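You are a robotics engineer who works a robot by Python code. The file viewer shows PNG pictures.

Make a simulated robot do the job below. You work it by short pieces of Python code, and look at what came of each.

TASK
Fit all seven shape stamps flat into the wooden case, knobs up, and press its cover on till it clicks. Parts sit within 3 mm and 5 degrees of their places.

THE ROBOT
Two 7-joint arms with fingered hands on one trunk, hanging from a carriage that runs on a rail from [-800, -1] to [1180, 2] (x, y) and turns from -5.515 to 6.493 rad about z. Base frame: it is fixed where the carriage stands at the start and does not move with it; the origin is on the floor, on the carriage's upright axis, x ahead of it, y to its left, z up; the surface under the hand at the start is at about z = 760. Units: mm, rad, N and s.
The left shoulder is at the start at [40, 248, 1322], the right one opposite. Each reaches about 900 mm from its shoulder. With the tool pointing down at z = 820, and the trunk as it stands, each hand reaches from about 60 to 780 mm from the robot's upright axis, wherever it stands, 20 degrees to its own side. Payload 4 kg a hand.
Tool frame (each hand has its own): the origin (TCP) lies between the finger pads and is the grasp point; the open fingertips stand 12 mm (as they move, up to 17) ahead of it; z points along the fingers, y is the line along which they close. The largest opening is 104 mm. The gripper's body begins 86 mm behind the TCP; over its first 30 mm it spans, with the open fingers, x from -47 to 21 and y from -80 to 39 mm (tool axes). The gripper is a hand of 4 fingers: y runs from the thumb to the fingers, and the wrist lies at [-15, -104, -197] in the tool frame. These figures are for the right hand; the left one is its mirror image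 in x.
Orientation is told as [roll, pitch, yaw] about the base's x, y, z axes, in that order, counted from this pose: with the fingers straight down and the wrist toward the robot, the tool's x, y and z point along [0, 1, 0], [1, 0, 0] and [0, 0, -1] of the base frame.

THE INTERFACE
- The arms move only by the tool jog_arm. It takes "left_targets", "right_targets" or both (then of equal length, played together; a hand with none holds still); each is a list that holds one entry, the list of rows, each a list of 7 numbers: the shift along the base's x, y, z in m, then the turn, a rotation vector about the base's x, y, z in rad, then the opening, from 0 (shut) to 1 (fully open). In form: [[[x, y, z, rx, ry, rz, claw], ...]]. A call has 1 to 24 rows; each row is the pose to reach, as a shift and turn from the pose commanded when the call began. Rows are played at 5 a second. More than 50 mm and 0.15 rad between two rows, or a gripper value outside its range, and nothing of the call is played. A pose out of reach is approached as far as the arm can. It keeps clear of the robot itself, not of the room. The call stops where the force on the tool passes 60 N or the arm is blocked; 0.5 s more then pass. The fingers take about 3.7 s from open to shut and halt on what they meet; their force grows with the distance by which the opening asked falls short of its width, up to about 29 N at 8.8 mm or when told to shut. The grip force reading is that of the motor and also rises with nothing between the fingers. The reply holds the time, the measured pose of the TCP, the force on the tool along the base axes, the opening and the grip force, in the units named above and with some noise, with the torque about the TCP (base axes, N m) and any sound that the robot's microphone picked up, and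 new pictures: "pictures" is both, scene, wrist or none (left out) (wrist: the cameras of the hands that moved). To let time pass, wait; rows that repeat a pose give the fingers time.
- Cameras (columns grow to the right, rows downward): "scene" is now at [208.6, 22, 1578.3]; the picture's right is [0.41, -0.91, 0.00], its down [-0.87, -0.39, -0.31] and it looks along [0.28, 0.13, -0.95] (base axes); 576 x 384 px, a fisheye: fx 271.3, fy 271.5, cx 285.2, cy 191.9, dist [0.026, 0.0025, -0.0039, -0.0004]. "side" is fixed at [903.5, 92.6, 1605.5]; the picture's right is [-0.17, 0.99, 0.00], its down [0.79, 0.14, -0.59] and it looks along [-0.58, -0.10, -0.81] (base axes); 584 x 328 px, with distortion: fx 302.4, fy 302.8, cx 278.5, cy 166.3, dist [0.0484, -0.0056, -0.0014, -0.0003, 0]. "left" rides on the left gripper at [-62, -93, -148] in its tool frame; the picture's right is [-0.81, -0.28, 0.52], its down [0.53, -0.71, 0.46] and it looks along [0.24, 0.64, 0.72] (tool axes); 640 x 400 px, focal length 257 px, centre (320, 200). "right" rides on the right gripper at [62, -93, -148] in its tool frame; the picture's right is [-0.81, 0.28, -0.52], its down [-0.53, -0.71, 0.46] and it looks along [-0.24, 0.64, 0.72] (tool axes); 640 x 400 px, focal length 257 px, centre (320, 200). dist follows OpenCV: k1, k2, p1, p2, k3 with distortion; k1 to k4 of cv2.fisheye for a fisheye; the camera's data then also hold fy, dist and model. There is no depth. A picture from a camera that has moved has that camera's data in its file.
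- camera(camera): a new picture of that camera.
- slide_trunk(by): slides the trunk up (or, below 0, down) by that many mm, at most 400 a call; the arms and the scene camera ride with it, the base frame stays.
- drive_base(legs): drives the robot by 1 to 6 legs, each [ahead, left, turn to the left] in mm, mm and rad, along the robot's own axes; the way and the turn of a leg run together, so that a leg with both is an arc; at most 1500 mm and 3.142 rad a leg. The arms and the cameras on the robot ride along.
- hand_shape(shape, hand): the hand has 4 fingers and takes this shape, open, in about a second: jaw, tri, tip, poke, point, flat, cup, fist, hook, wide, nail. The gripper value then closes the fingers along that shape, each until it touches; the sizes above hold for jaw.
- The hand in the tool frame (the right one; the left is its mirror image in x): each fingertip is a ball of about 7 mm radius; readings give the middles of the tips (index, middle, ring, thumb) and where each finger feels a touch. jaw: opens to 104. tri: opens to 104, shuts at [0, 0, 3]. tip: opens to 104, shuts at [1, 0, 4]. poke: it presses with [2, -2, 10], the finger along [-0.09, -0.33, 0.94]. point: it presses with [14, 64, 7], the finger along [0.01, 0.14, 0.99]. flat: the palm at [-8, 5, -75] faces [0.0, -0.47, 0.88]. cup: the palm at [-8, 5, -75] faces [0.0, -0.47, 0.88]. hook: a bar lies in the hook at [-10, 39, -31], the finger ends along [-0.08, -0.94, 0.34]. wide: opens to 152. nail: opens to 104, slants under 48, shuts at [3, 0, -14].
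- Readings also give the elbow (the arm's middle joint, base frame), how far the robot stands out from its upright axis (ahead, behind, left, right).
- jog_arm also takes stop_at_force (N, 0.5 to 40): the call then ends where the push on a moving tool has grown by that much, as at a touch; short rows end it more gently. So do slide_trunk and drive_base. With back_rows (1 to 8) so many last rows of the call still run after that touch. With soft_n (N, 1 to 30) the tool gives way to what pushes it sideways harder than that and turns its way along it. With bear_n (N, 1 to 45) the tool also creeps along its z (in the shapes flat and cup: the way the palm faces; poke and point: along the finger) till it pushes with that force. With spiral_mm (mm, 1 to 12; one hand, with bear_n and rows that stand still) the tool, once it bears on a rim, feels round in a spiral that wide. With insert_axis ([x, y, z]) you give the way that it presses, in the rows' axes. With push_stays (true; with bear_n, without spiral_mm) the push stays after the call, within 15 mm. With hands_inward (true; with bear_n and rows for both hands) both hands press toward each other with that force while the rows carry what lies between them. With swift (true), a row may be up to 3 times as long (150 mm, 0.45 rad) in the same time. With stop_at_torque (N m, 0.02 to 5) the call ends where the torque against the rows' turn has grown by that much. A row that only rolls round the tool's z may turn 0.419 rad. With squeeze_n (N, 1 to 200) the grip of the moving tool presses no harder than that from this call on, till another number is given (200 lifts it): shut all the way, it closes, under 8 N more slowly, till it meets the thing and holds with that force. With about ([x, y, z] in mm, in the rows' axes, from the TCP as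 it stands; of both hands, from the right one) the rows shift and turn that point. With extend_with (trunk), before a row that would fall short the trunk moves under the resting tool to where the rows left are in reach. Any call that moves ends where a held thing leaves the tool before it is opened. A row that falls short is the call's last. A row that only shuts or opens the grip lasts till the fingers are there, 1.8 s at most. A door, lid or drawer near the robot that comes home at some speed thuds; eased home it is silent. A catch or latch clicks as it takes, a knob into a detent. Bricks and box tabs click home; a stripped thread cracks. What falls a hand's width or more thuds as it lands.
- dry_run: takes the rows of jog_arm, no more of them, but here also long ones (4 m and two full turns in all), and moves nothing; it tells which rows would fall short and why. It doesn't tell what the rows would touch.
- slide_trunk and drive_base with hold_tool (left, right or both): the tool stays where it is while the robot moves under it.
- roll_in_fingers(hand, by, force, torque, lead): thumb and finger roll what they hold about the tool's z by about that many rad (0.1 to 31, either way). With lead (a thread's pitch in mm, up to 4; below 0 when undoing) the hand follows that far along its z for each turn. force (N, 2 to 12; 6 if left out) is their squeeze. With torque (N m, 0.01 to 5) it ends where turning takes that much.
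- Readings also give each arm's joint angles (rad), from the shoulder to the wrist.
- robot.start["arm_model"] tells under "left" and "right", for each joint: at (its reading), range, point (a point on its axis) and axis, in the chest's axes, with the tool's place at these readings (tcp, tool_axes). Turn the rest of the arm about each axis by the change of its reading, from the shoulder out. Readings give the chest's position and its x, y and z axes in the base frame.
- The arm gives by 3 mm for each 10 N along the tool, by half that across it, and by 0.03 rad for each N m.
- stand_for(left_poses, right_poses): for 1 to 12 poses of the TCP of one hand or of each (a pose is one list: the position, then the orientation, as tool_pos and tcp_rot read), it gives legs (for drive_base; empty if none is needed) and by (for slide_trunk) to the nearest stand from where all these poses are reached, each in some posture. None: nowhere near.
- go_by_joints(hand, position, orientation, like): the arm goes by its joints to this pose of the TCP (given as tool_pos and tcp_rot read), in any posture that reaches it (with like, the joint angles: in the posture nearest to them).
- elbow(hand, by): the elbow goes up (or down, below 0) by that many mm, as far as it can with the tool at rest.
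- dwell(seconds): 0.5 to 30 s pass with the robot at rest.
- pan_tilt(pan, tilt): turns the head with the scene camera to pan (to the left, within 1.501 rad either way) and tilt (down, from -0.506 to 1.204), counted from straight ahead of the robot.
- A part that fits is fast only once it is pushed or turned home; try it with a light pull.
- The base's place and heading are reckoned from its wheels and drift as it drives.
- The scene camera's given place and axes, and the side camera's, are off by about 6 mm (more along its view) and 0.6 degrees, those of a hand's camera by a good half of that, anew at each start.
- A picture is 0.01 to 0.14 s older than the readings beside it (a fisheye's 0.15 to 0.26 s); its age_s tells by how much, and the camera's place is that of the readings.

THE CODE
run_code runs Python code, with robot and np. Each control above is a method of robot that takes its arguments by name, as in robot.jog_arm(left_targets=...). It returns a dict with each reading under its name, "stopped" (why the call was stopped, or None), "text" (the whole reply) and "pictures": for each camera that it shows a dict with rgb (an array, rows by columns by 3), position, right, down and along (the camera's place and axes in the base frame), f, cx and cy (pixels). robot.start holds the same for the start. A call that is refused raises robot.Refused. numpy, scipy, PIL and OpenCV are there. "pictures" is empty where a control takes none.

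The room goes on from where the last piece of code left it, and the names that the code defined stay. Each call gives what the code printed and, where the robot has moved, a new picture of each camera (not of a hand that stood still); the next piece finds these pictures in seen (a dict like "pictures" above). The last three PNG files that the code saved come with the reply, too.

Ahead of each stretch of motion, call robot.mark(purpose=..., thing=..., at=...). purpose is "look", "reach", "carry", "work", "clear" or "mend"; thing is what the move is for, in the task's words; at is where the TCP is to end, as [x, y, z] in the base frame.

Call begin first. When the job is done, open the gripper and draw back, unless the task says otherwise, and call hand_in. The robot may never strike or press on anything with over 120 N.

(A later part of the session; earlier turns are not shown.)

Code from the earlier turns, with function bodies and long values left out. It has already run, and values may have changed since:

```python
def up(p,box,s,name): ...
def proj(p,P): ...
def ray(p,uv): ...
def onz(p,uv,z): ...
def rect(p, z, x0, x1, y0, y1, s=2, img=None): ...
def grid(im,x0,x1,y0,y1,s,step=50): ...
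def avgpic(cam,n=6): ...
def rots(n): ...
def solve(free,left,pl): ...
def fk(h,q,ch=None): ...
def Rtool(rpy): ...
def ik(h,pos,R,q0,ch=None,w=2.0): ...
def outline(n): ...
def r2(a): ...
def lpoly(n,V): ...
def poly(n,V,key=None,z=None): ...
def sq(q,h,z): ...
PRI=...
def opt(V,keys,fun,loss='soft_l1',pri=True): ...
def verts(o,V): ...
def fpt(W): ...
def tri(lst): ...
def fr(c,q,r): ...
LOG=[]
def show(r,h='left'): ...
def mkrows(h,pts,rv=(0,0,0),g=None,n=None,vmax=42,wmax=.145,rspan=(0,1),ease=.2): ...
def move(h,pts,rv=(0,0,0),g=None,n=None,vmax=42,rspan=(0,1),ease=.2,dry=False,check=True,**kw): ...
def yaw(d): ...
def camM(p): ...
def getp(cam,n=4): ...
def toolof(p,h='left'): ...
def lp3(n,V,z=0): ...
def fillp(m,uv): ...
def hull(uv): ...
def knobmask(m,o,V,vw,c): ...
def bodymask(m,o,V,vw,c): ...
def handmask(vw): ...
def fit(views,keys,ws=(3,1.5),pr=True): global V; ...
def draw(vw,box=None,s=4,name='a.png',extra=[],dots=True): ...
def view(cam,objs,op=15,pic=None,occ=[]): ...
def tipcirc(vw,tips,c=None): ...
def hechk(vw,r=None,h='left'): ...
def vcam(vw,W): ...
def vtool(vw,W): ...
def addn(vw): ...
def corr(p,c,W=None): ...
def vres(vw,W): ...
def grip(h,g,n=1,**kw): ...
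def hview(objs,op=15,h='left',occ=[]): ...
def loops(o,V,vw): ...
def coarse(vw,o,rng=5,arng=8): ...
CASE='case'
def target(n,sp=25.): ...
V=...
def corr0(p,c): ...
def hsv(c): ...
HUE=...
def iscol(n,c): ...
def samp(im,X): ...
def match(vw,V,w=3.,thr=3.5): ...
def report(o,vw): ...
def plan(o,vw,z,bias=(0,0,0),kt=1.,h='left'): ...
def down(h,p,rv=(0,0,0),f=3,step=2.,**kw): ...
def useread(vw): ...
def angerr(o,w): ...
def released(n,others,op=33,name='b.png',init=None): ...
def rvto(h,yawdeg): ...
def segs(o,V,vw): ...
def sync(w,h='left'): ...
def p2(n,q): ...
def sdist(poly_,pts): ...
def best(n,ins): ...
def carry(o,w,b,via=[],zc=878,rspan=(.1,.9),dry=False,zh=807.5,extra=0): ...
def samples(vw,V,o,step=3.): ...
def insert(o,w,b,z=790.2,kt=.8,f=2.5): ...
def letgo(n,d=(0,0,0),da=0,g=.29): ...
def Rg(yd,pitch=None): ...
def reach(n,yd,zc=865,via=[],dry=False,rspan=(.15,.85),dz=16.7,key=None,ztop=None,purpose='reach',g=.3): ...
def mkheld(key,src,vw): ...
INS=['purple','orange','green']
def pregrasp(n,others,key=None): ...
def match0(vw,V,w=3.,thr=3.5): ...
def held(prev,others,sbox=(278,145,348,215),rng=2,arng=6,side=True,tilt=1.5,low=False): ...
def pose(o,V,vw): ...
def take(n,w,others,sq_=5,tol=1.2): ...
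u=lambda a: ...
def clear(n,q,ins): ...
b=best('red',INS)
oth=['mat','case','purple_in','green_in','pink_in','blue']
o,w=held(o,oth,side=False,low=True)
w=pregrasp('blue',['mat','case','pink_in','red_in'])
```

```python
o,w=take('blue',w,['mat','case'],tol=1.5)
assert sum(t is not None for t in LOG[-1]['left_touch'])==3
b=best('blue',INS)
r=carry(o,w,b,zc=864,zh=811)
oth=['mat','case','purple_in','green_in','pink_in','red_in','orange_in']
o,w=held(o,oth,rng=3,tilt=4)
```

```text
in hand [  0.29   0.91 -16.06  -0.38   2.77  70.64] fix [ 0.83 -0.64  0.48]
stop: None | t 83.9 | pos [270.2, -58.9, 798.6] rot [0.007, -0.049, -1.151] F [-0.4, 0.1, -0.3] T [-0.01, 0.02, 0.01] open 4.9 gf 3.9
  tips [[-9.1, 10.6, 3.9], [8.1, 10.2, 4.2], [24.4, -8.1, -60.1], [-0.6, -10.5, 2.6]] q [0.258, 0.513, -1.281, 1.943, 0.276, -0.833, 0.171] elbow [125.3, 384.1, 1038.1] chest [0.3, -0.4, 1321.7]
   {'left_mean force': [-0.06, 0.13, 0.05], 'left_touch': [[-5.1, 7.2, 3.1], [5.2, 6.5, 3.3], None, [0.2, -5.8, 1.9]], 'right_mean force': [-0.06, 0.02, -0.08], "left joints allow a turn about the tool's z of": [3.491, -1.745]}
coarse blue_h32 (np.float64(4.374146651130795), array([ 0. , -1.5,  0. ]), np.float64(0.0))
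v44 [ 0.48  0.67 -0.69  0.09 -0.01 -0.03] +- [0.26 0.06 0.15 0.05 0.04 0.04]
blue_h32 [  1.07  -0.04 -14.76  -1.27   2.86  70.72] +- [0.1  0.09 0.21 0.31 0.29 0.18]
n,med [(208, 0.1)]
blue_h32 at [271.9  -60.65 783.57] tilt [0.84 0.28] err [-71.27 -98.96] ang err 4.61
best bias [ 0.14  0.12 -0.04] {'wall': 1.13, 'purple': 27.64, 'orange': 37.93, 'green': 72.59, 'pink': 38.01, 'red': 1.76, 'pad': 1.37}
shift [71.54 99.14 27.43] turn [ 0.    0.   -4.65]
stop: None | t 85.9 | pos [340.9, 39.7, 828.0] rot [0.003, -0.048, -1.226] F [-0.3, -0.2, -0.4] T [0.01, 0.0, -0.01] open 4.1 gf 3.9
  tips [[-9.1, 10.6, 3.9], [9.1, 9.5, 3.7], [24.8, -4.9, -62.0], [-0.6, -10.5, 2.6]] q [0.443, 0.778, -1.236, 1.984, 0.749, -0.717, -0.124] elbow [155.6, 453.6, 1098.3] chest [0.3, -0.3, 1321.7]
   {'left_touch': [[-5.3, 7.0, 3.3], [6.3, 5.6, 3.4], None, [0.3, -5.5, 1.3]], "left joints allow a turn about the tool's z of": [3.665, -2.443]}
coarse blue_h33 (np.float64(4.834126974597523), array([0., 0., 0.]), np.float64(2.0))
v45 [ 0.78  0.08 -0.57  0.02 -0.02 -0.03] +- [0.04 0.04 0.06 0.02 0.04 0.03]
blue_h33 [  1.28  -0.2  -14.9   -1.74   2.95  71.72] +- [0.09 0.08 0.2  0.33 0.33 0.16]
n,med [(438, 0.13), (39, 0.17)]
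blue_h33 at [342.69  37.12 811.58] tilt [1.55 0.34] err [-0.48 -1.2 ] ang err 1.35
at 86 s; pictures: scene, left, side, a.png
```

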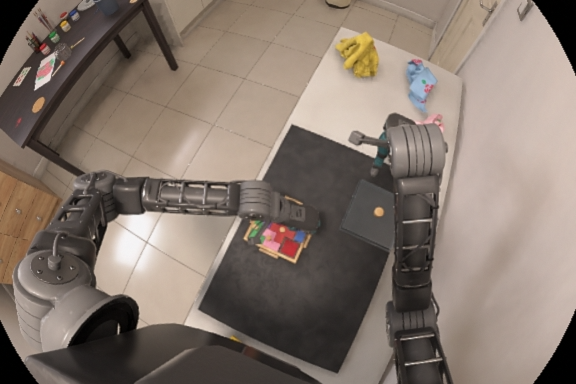

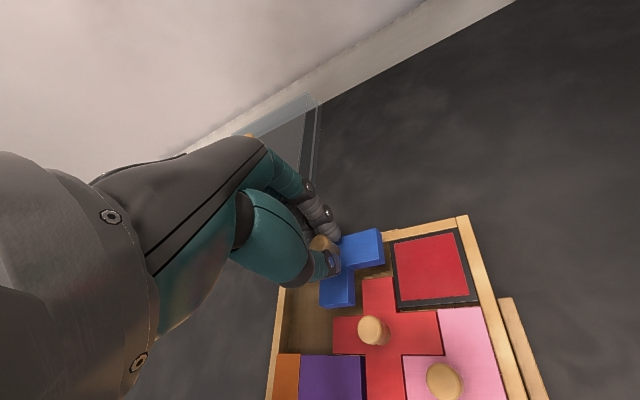

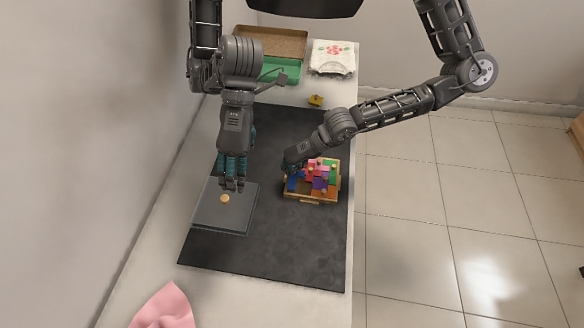

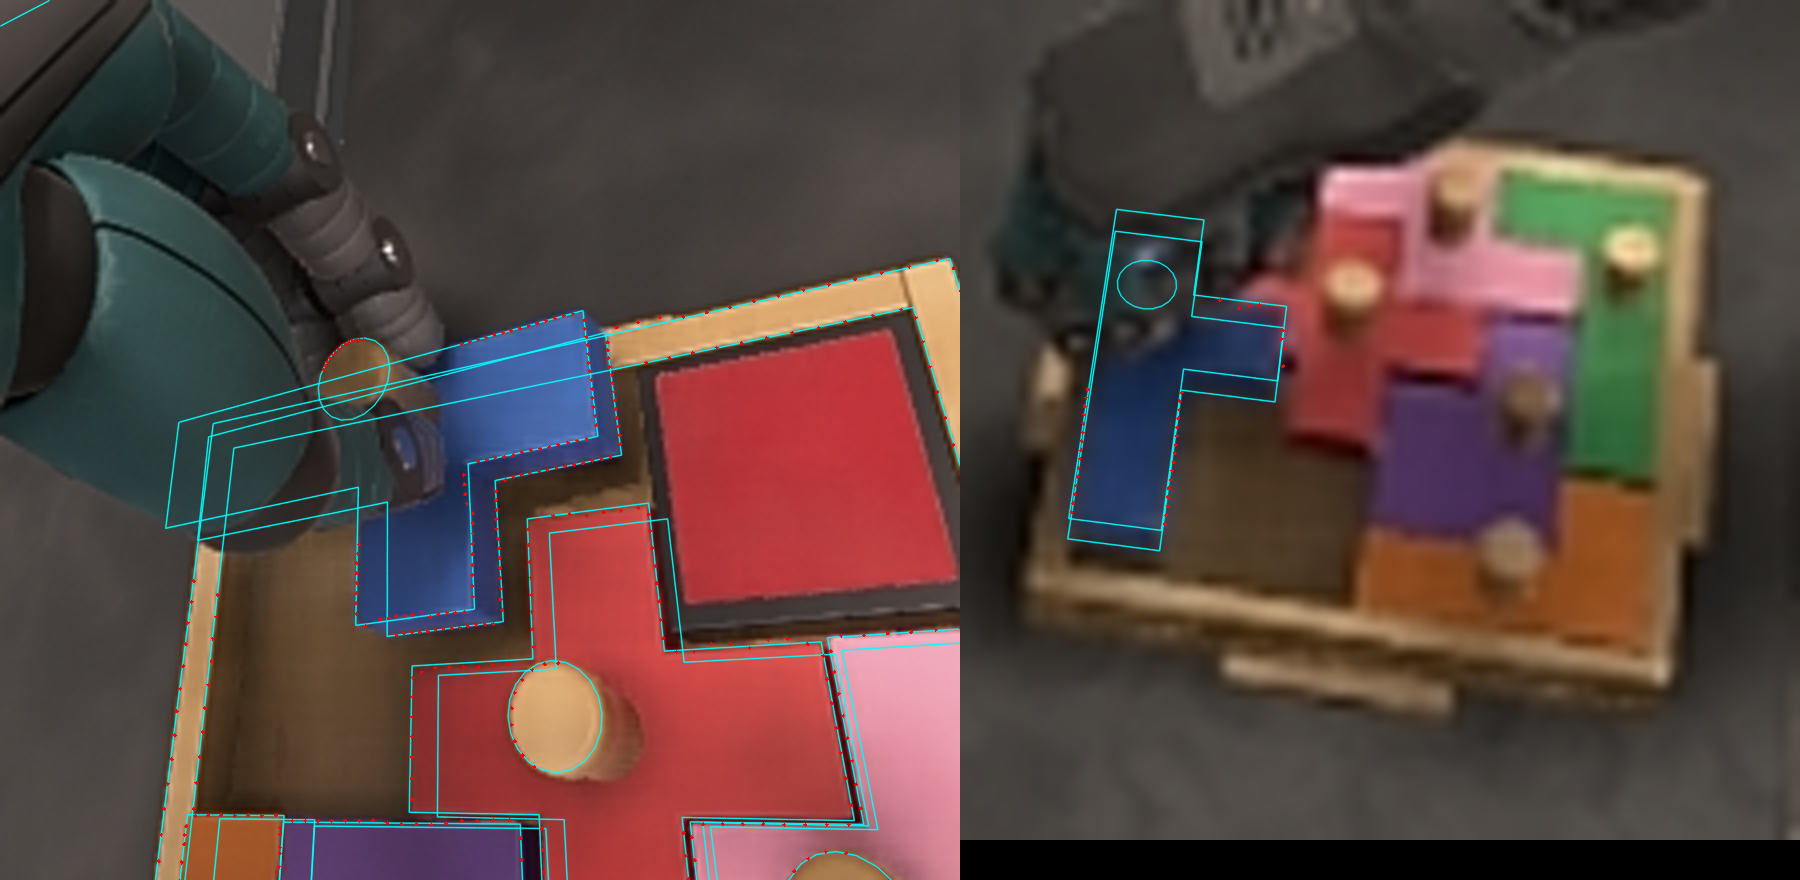

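```python
b=np.array([0,.6,.2])
sync(w); p,rv=plan(o,w,804,bias=b,kt=.8)
r=move('left',[p+[0,0,4],p],rv,n=3)
o,w=held(o,oth)
e=pose(o,V,w)[0][:2]-target('blue')[:2]-b[:2]
if np.abs(e).max()<1.5 and abs(angerr(o,w))<1.5:
    r=insert(o,w,b,kt=.3)
    o,w=held(o,oth,low=True)
```

```text
shift [ 0.2   1.74 -7.59] turn [ 0.26 -1.24 -1.15]
stop: None | t 86.8 | pos [343.0, 41.0, 820.8] rot [0.028, -0.056, -1.252] F [0.1, 0.3, -0.5] T [0.0, -0.02, -0.02] open 4.1 gf 3.8
  tips [[-9.1, 10.6, 3.9], [9.1, 9.5, 3.7], [24.8, -4.9, -62.0], [-0.6, -10.5, 2.6]] q [0.443, 0.784, -1.25, 1.969, 0.747, -0.686, -0.162] elbow [155.8, 453.6, 1099.9] chest [0.2, -0.3, 1321.7]
   {'left_touch': [[-5.1, 7.4, 3.6], [6.2, 6.1, 2.8], None, [-0.4, -4.9, 2.0]], "left joints allow a turn about the tool's z of": [3.665, -2.269]}
coarse blue_h34 (np.float64(4.7999035916628685), array([0., 0., 0.]), np.float64(0.0))
v46 [ 0.34  0.28 -0.89  0.03 -0.02 -0.01] +- [0.04 0.04 0.06 0.02 0.04 0.03]
blue_h34 [  1.14  -0.22 -14.82  -1.67   2.99  71.9 ] +- [0.09 0.08 0.2  0.35 0.33 0.17]
n,med [(422, 0.15), (46, 0.18)]
blue_h34 at [344.07  40.09 804.15] tilt [0.03 0.18] err [0.9  1.78] ang err 0.14
shift [ -0.91  -1.2  -13.95] turn [ 0.05 -0.01  0.06]
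stop: None | t 88.6 | pos [340.3, 41.7, 805.5] rot [0.027, -0.055, -1.251] F [0.2, -0.6, -0.7] T [0.01, -0.01, -0.01] open 5.6 gf 5.2
  tips [[-8.3, 10.8, 3.6], [9.1, 9.5, 3.7], [25.3, -4.8, -62.9], [-0.6, -10.5, 2.6]] q [0.431, 0.768, -1.258, 1.93, 0.738, -0.66, -0.176] elbow [152.3, 451.5, 1097.0] chest [0.2, -0.3, 1321.7]
   {'left_touch': [[-4.1, 6.9, 3.4], [5.2, 6.7, 2.8], None, [0.7, -4.7, 1.4]], "left joints allow a turn about the tool's z of": [3.84, -2.269]}
v47 [ 0.54 -0.23 -0.61 -0.01  0.   -0.  ] +- [0.04 0.04 0.06 0.02 0.04 0.03]
blue_h35 [  1.65   0.09 -14.79  -2.06   3.5   71.03] +- [0.14 0.15 0.21 0.45 0.45 0.23]
n,med [(351, 0.16), (44, 0.4)]
blue_h35 at [343.01  38.99 789.89] tilt [ 0.65 -0.16] err [-0.16  0.68] ang err -0.67
at 89 s; pictures: scene, left, side, a.png
```

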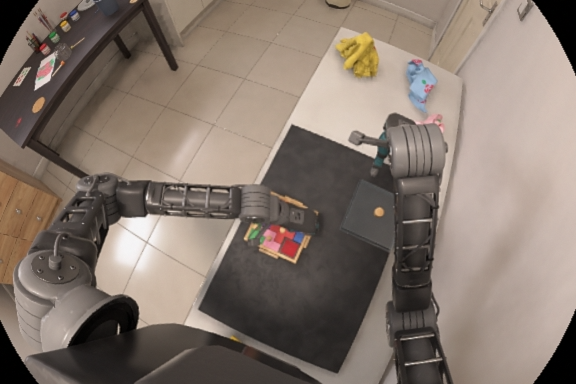

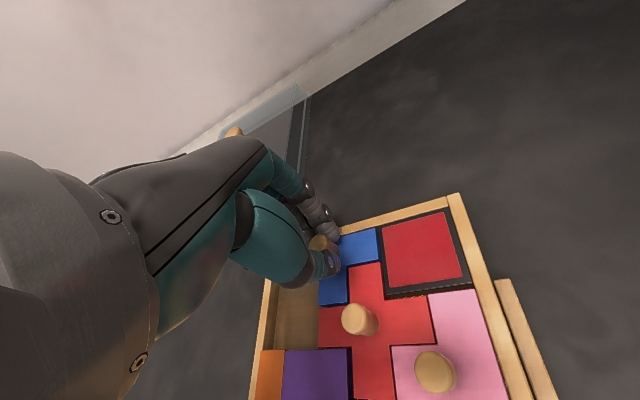

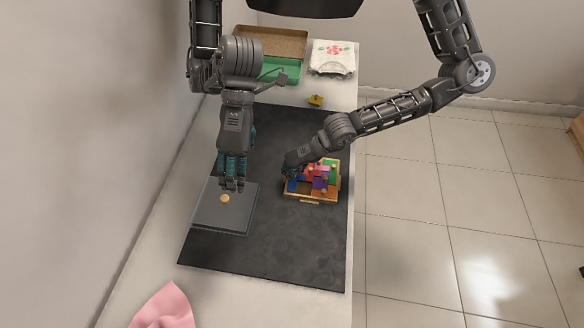

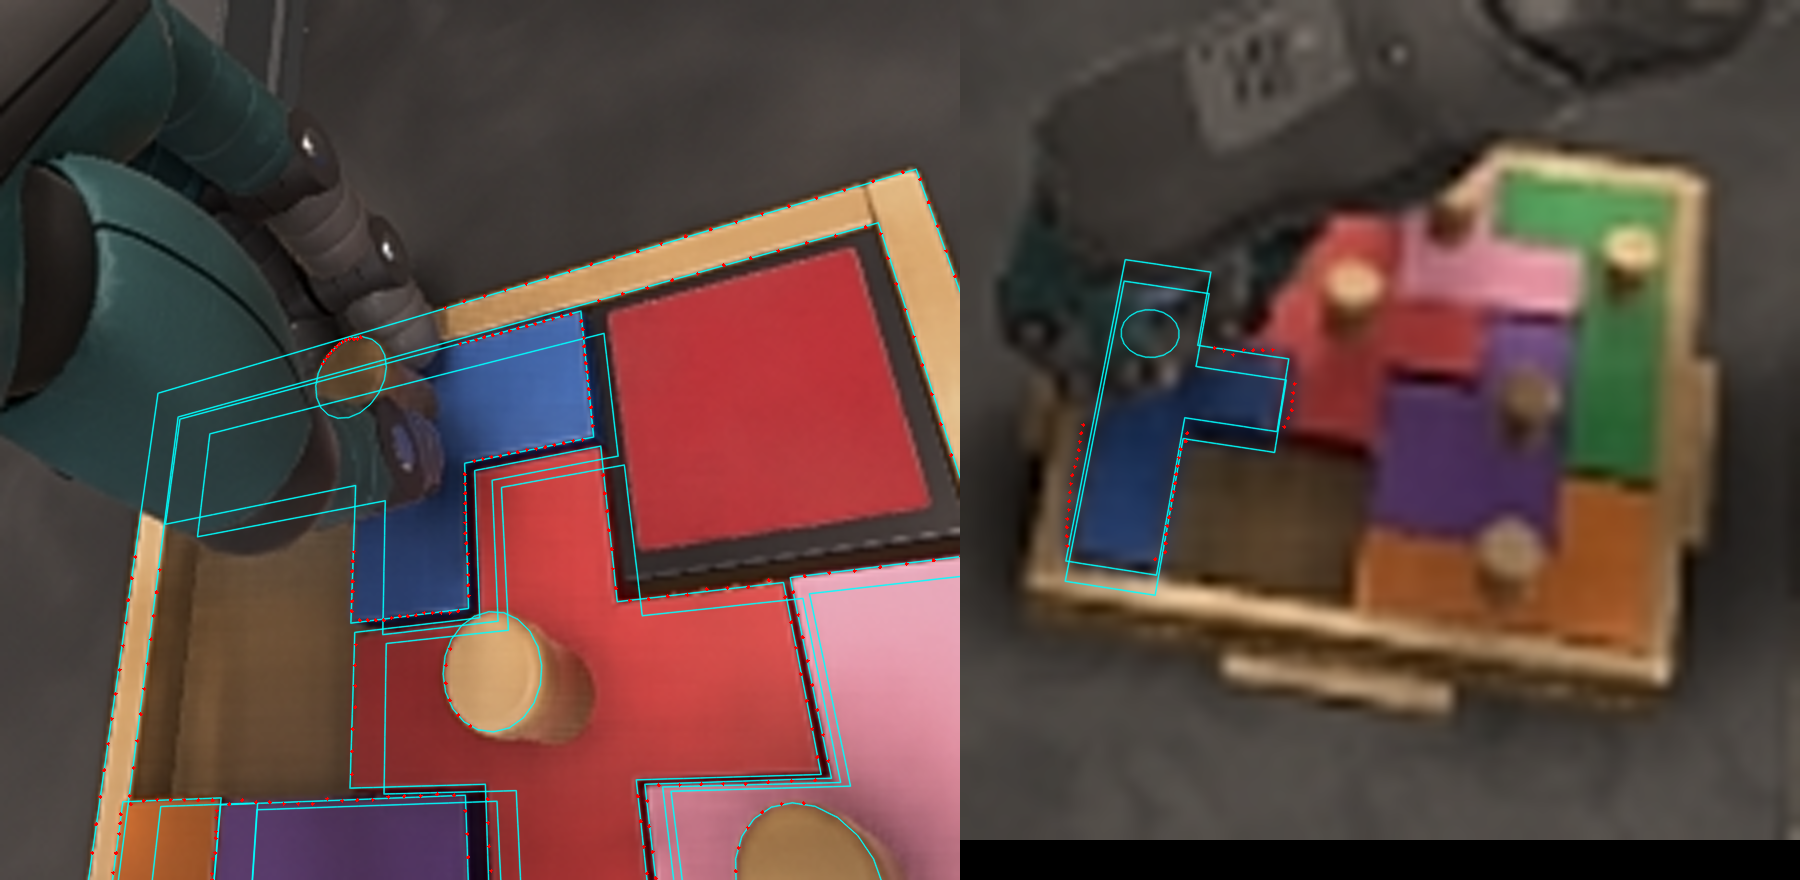

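```python
r=letgo('blue',(-.3,-2.6,0),.4,g=.23)
w=released('blue',oth,name='a.png',init=target('blue')+[-.4,-.6,0]); sync(w); INS.append('blue')
r=reach('yellow',-100,zc=866,ztop=V['zy'][0])
w=pregrasp('yellow',['mat'])
```

```text
stop: None | t 89.9 | pos [341.0, 38.0, 805.0] rot [0.024, -0.047, -1.242] F [0.0, 0.5, 0.2] T [0.0, 0.01, 0.02] open 22.1 gf 0.0
  tips [[-7.8, 19.0, 4.1], [8.8, 19.0, 4.4], [25.3, -6.7, -56.8], [0.7, -22.0, 2.6]] q [0.426, 0.754, -1.253, 1.93, 0.716, -0.679, -0.152] elbow [154.6, 449.8, 1092.9] chest [0.3, -0.4, 1321.7]
   {'left_mean force': [0.07, -0.04, -0.07], 'right_mean force': [0.07, -0.17, -0.17], "left joints allow a turn about the tool's z of": [3.84, -2.269]}
coarse blue_in (np.float64(6.893202605557899), array([-0.5, -1. ,  0. ]), np.float64(-1.0))
v48 [ 0.07 -0.11 -0.44  0.03 -0.02 -0.03] +- [0.05 0.04 0.07 0.02 0.04 0.03]
blue_in [342.49  37.04   0.39] +- [0.11 0.1  0.22]
n,med [(283, 0.19), (27, 0.17)]
blue_in at [342.49  37.04 789.78] tilt [0. 0.] err [-0.68 -1.27] ang err 0.30
stop: None | t 94.3 | pos [-58.5, 73.5, 789.3] rot [0.001, -0.057, -1.742] F [-0.3, 0.7, 0.3] T [0.03, 0.02, 0.03] open 28.5 gf 0.1
  tips [[-7.6, 22.7, 4.3], [8.4, 22.8, 3.9], [25.0, -6.9, -56.2], [0.3, -24.2, 4.2]] q [-0.152, 1.007, -1.604, 2.234, -0.077, -0.538, -0.168] elbow [8.8, 505.4, 1126.6] chest [0.3, -0.5, 1321.4]
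   {"left joints allow a turn about the tool's z of": [3.491, -4.014]}
v49 [ 0.31 -0.01  0.36 -0.01 -0.   -0.01] +- [0.22 0.41 0.34 0.08 0.08 0.08]
yellow_g [-57.76  72.59 -13.7 ] +- [0.2  0.44 0.26]
n,med [(39, 0.11)]
was [-58.05  72.57 -13.8 ] in hand [  0.14   0.15 -16.98  -0.03   3.3   86.14]
at 94 s; pictures: scene, left, side, a.png, b.png
```

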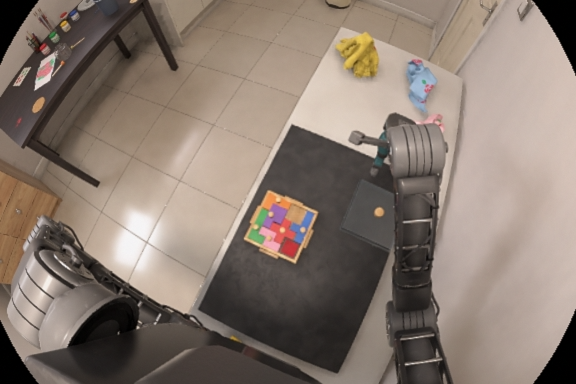

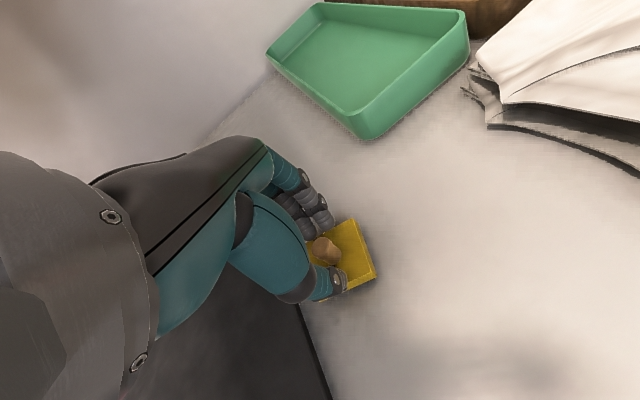

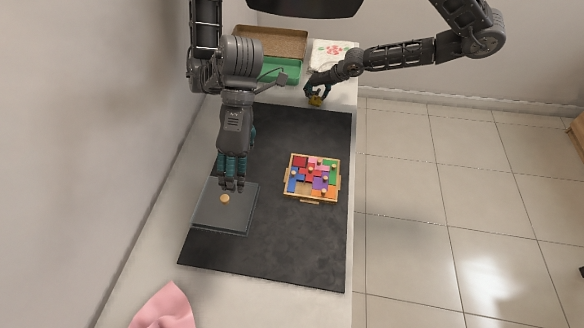

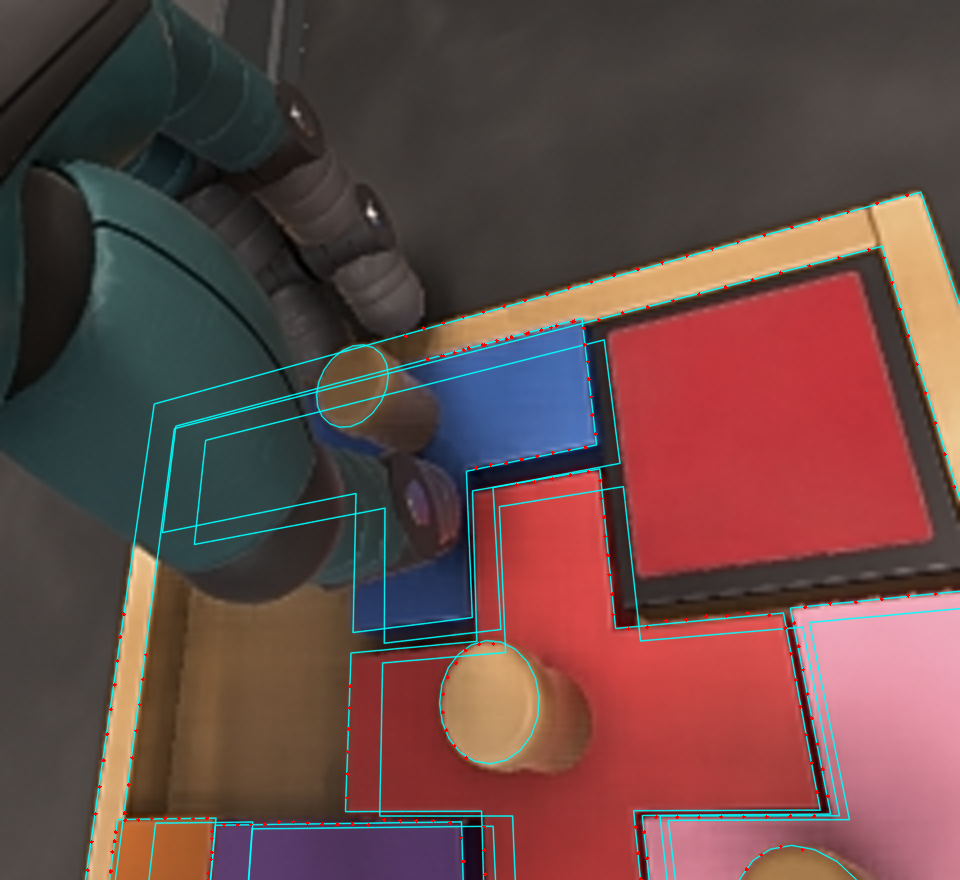

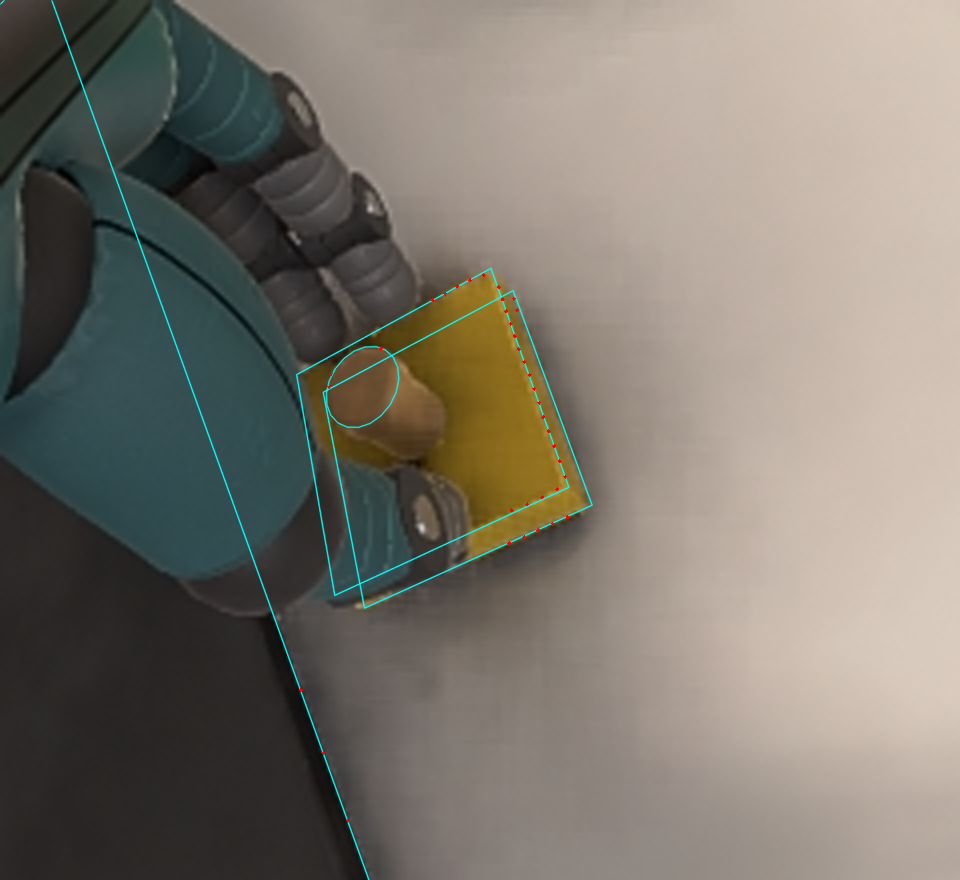

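```python
im=w['pic']['rgb']; print(hsv([im[250,352],im[250,366],im[279,362]])); HUE['yellow']=(46,10,.6)
sY=getp('side',6); scY=getp('scene',6)
o,w=take('yellow',w,['mat'],tol=1.5)
assert sum(t is not None for t in LOG[-1]['left_touch'])==3
b=best('yellow',INS)
r=carry(o,w,b,zc=874,zh=806.5)
oth=['mat','case','purple_in','green_in','pink_in','red_in','orange_in','blue_in']
o,w=held(o,oth,rng=3,tilt=4,side=False)
```

```text
[[42.35  0.78  0.51]
 [41.43  0.63  0.53]
 [43.58  0.75  0.55]]
in hand [  0.14   0.15 -16.98  -0.03   3.3   86.14] fix [-0.49 -0.87 -0.44]
stop: None | t 95.9 | pos [-58.6, 73.5, 789.5] rot [0.001, -0.057, -1.742] F [0.7, -1.0, -0.5] T [0.01, 0.0, -0.02] open 5.6 gf 4.7
  tips [[-9.2, 13.0, 4.2], [9.2, 11.7, 4.5], [24.7, -7.8, -60.7], [0.7, -10.2, 2.7]] q [-0.154, 1.007, -1.604, 2.234, -0.077, -0.538, -0.168] elbow [8.8, 505.4, 1126.6] chest [0.3, -0.4, 1321.4]
   {'left_mean force': [-0.08, 0.08, 0.06], 'left_touch': [[-6.1, 8.1, 2.5], [5.0, 7.7, 2.7], None, [1.0, -4.4, 1.2]], 'right_mean force': [-0.08, 0.01, 0.15], "left joints allow a turn about the tool's z of": [3.491, -4.014]}
coarse yellow_h36 (np.float64(3.522254207818506), array([-2. ,  1.5,  0. ]), np.float64(-3.0))
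v50 [ 0.66  0.    0.35  0.   -0.02 -0.01] +- [0.26 0.5  0.44 0.08 0.08 0.08]
yellow_h36 [ -1.44  -2.43 -16.33   0.41   3.23  82.85] +- [0.24 0.16 0.53 0.49 0.53 0.22]
n,med [(68, 0.06)]
yellow_h36 at [-60.08  74.69 773.12] tilt [-0.4   0.14] err [-440.7    -1.18] ang err -17.06
best bias [ 0.   -0.06 -0.1 ] {'wall': 1.21, 'purple': 2.78, 'orange': 1.78, 'green': 51.62, 'pink': 51.54, 'red': 1.37, 'blue': 1.74, 'pad': 51.18}
shift [440.86   1.83  33.38] turn [ 0.    0.   16.96]
stop: None | t 100.5 | pos [383.9, 73.9, 822.8] rot [0.001, -0.054, -1.455] F [-0.6, -0.3, -0.1] T [-0.01, 0.0, 0.0] open 6.0 gf 5.0
  tips [[-8.1, 11.9, 3.7], [8.9, 9.7, 4.2], [25.1, -5.2, -63.7], [-1.9, -10.6, 3.0]] q [0.648, 0.815, -1.335, 1.813, 1.29, -0.679, -0.684] elbow [192.0, 464.9, 1128.8] chest [0.3, -0.4, 1322.1]
   {'left_touch': [[-4.6, 7.9, 3.2], [4.4, 6.5, 3.1], None, [-0.5, -4.9, 1.3]], "left joints allow a turn about the tool's z of": [2.967, -2.967]}
coarse yellow_h37 (np.float64(4.617567753664933), array([ 3., -3.,  0.]), np.float64(6.0))
v51 [-0.22  0.74 -0.9   0.01  0.23 -0.04] +- [0.03 0.03 0.06 0.02 0.04 0.02]
yellow_h37 [  2.29  -0.66 -14.5   -0.33   1.36  87.47] +- [0.12 0.08 0.25 0.34 0.26 0.16]
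n,med [(697, 0.21)]
yellow_h37 at [383.26  72.08 807.68] tilt [0.29 1.82] err [ 2.64 -3.79] ang err 3.99
at 100 s; pictures: scene, left, side, a.png
```

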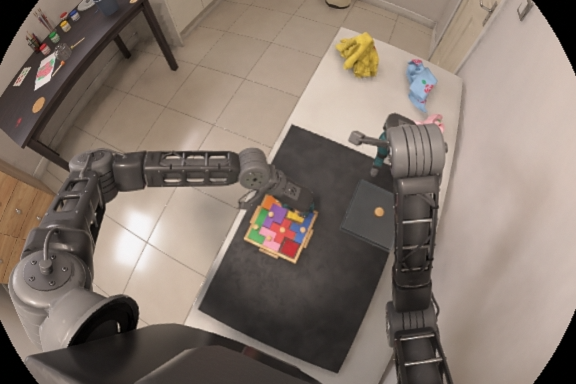

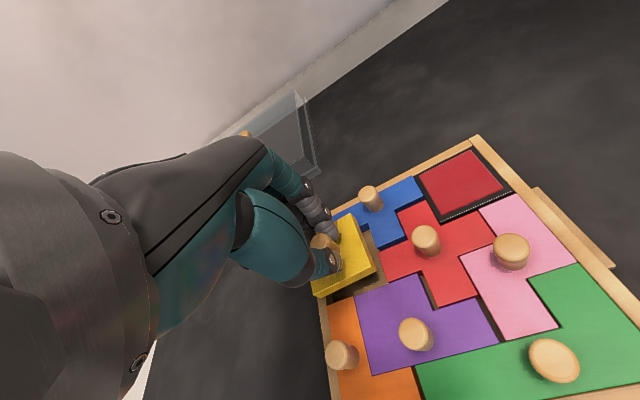

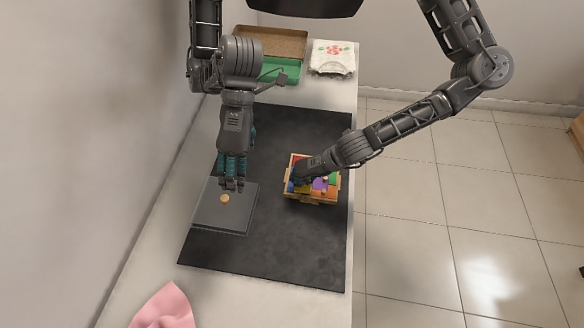

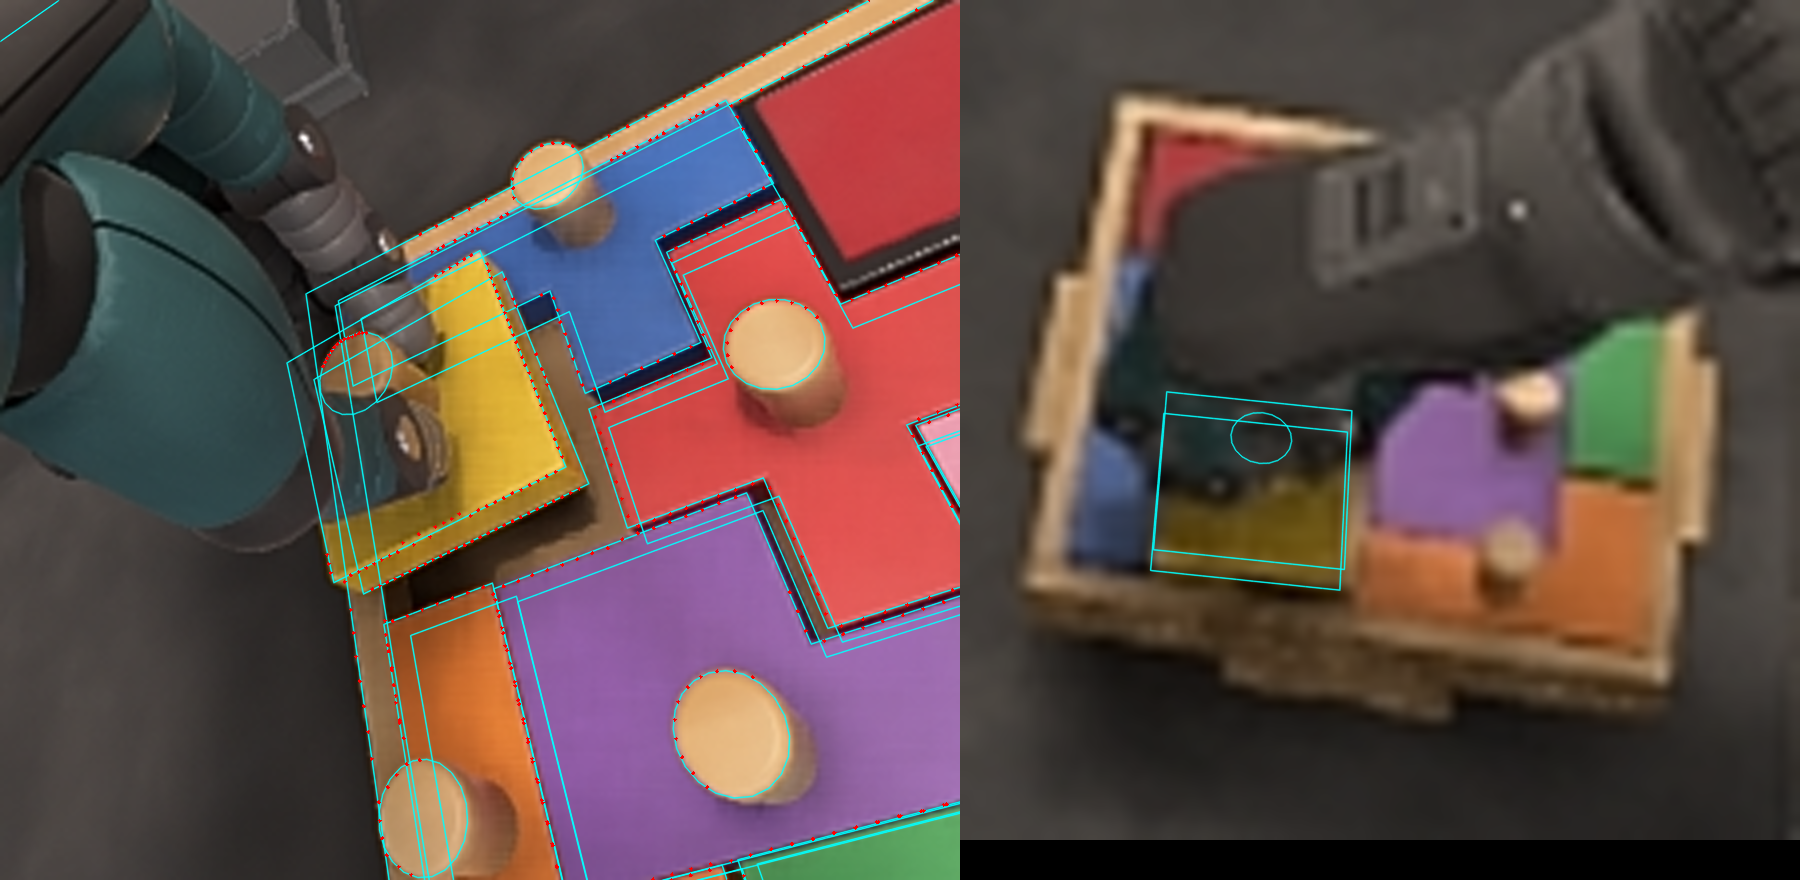

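```python
PRI[o]=(V[o].copy(),np.array([2,2,1,3,3,30.]))
fit([w],[w['nk'],o]+[n+'_in' for n in INS],(1.5,1.5),pr=False)
for n in INS: report(n+'_in',w)
report(o,w); b=best('yellow',INS)
sync(w); p,rv=plan(o,w,804,bias=b,kt=.6)
r=move('left',[p+[0,0,2.5],p],rv,n=3)
o,w=held(o,oth,side=False,rng=1,arng=3)
```

```text
purple_in at [344.96 140.04 789.78] tilt [0. 0.] err [1.94 1.72] ang err 0.10
orange_in at [394.11 139.45 789.78] tilt [0. 0.] err [1.09 1.06] ang err -0.06
green_in at [292.49 163.97 789.78] tilt [0. 0.] err [-0.5   0.73] ang err -0.18
pink_in at [279.98 114.8  789.78] tilt [0. 0.] err [-0.58  1.58] ang err -0.09
red_in at [317.18  90.1  789.78] tilt [0. 0.] err [-0.92  1.82] ang err -0.17
blue_in at [342.14  37.15 789.78] tilt [0. 0.] err [-1.03 -1.17] ang err 0.08
yellow_h37 at [382.93  72.44 808.04] tilt [0.12 1.84] err [ 2.32 -3.43] ang err 4.07
best bias [-0.22  0.01 -0.04] {'wall': 1.46, 'purple': 2.76, 'orange': 2.11, 'green': 51.56, 'pink': 51.5, 'red': 1.73, 'blue': 1.85, 'pad': 50.99}
shift [-2.35  3.13 -3.98] turn [ 1.1  -0.11 -4.11]
stop: None | t 101.4 | pos [381.6, 77.8, 819.4] rot [0.001, -0.037, -1.521] F [-0.3, 1.0, -0.2] T [0.0, 0.01, 0.01] open 6.0 gf 5.1
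  tips [[-8.1, 11.9, 3.7], [8.9, 9.7, 4.2], [25.1, -5.2, -63.7], [-0.6, -9.6, 3.1]] q [0.665, 0.801, -1.346, 1.791, 1.335, -0.721, -0.768] elbow [197.8, 458.8, 1133.8] chest [0.3, -0.5, 1322.1]
   {'left_touch': [[-5.7, 8.2, 3.1], [4.9, 7.4, 3.0], None, [-0.9, -4.2, 2.7]], "left joints allow a turn about the tool's z of": [2.967, -2.967]}
coarse yellow_h38 (np.float64(5.806837323788489), array([0., 0., 0.]), np.float64(-2.0))
v52 [ 0.18  0.16 -0.84  0.07  0.09  0.02] +- [0.03 0.03 0.06 0.02 0.04 0.02]
yellow_h38 [  2.33  -0.56 -14.39  -0.44   1.61  85.8 ] +- [0.13 0.08 0.26 0.31 0.26 0.15]
n,med [(746, 0.2)]
yellow_h38 at [381.21  74.89 804.51] tilt [0.47 0.44] err [ 0.6  -0.98] ang err -1.45
at 101 s; pictures: scene, left, side, a.png
```

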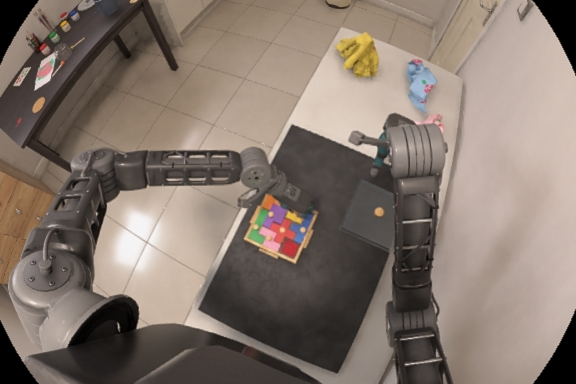

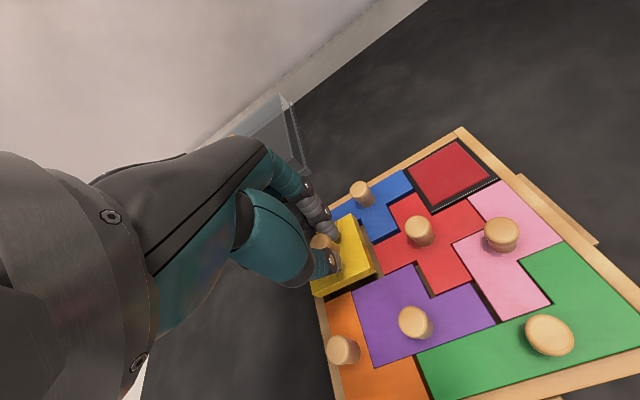

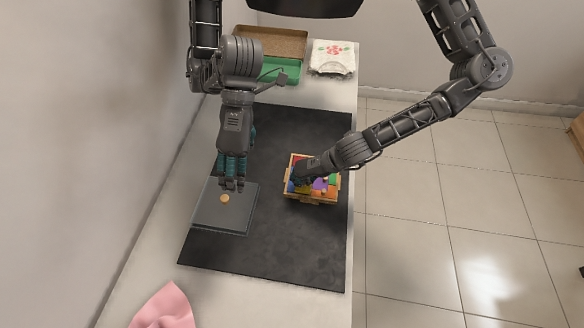

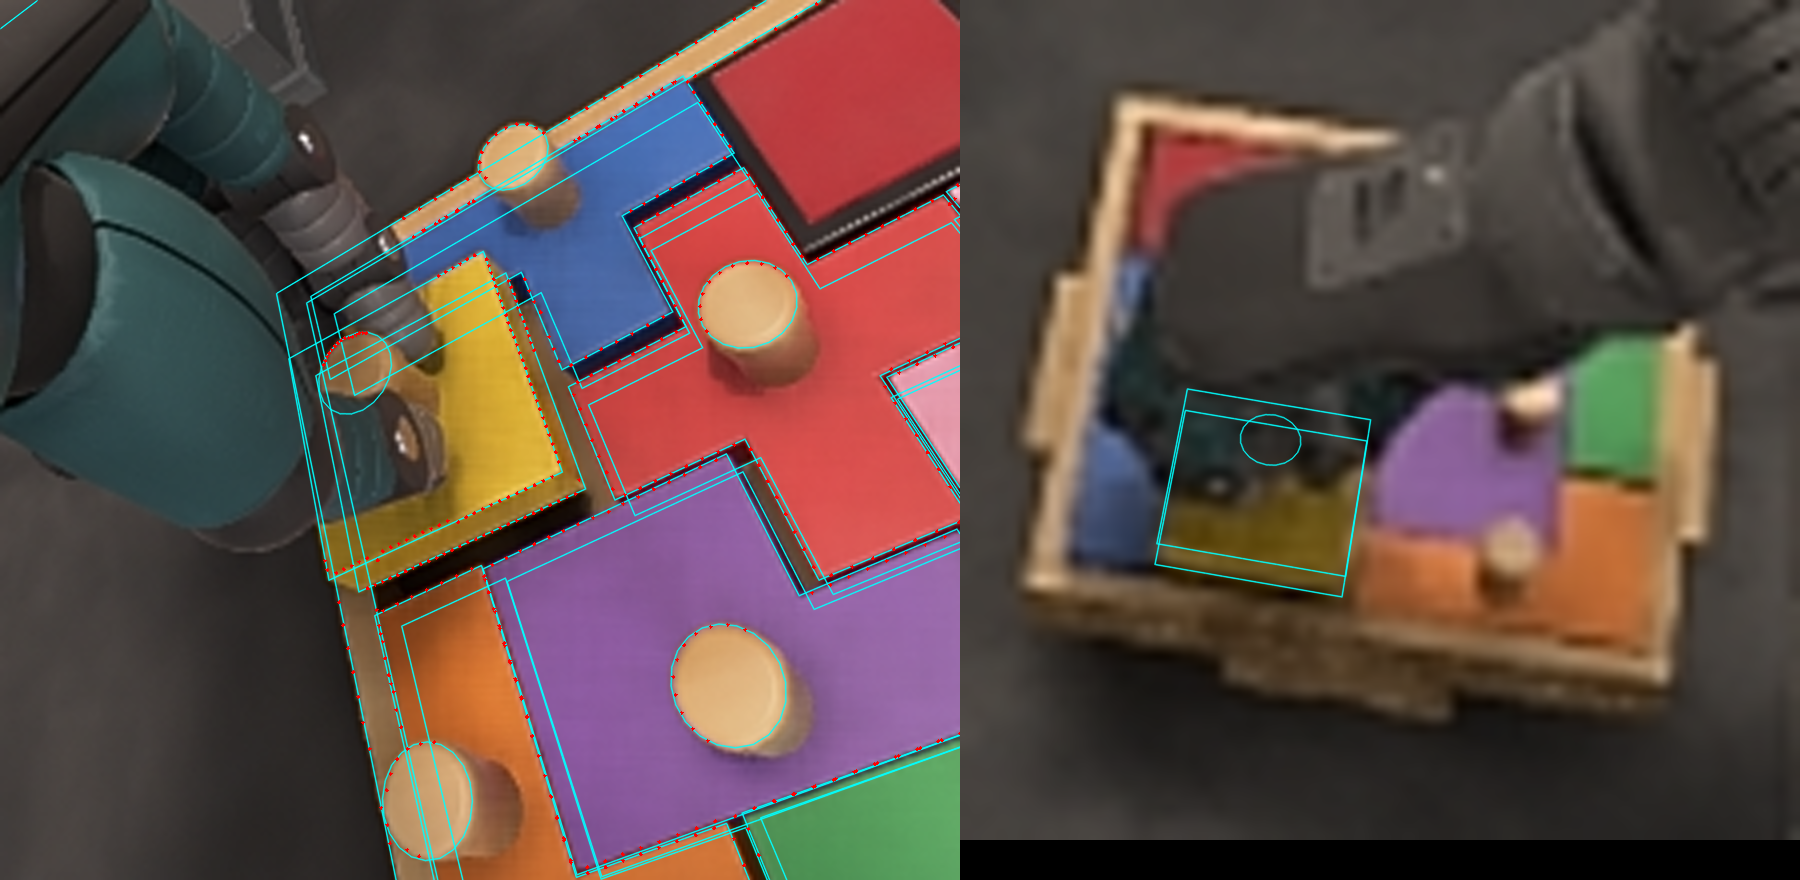

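```python
r=insert(o,w,b+[0,-.2,-.3],kt=0)
o,w=held(o,oth,side=False,low=True)
```

```text
shift [ -0.87   0.8  -14.31] turn [0.   0.   1.11]
stop: None | t 103.2 | pos [380.1, 79.7, 804.0] rot [0.001, -0.035, -1.502] F [0.5, -0.6, -0.3] T [0.01, 0.01, 0.01] open 6.0 gf 5.1
  tips [[-8.1, 11.9, 3.7], [9.1, 11.0, 3.9], [25.1, -5.2, -63.7], [0.0, -9.1, 3.4]] q [0.642, 0.791, -1.351, 1.761, 1.319, -0.691, -0.771] elbow [194.7, 457.0, 1127.7] chest [0.3, -0.4, 1322.1]
   {'left_touch': [[-4.9, 7.8, 2.9], [5.1, 6.9, 3.0], None, [-1.0, -3.5, 2.5]], "left joints allow a turn about the tool's z of": [2.967, -2.967]}
v53 [ 0.03 -0.04 -0.2  -0.01  0.08 -0.  ] +- [0.02 0.03 0.05 0.02 0.04 0.02]
yellow_h39 [  2.7   -0.01 -14.91  -0.66   1.37  82.76] +- [0.17 0.11 0.28 0.49 0.35 0.21]
n,med [(667, 0.2)]
yellow_h39 at [380.17  75.98 789.17] tilt [0.63 0.67] err [-0.44  0.11] ang err -3.44
at 103 s; pictures: scene, left, side, a.png
```

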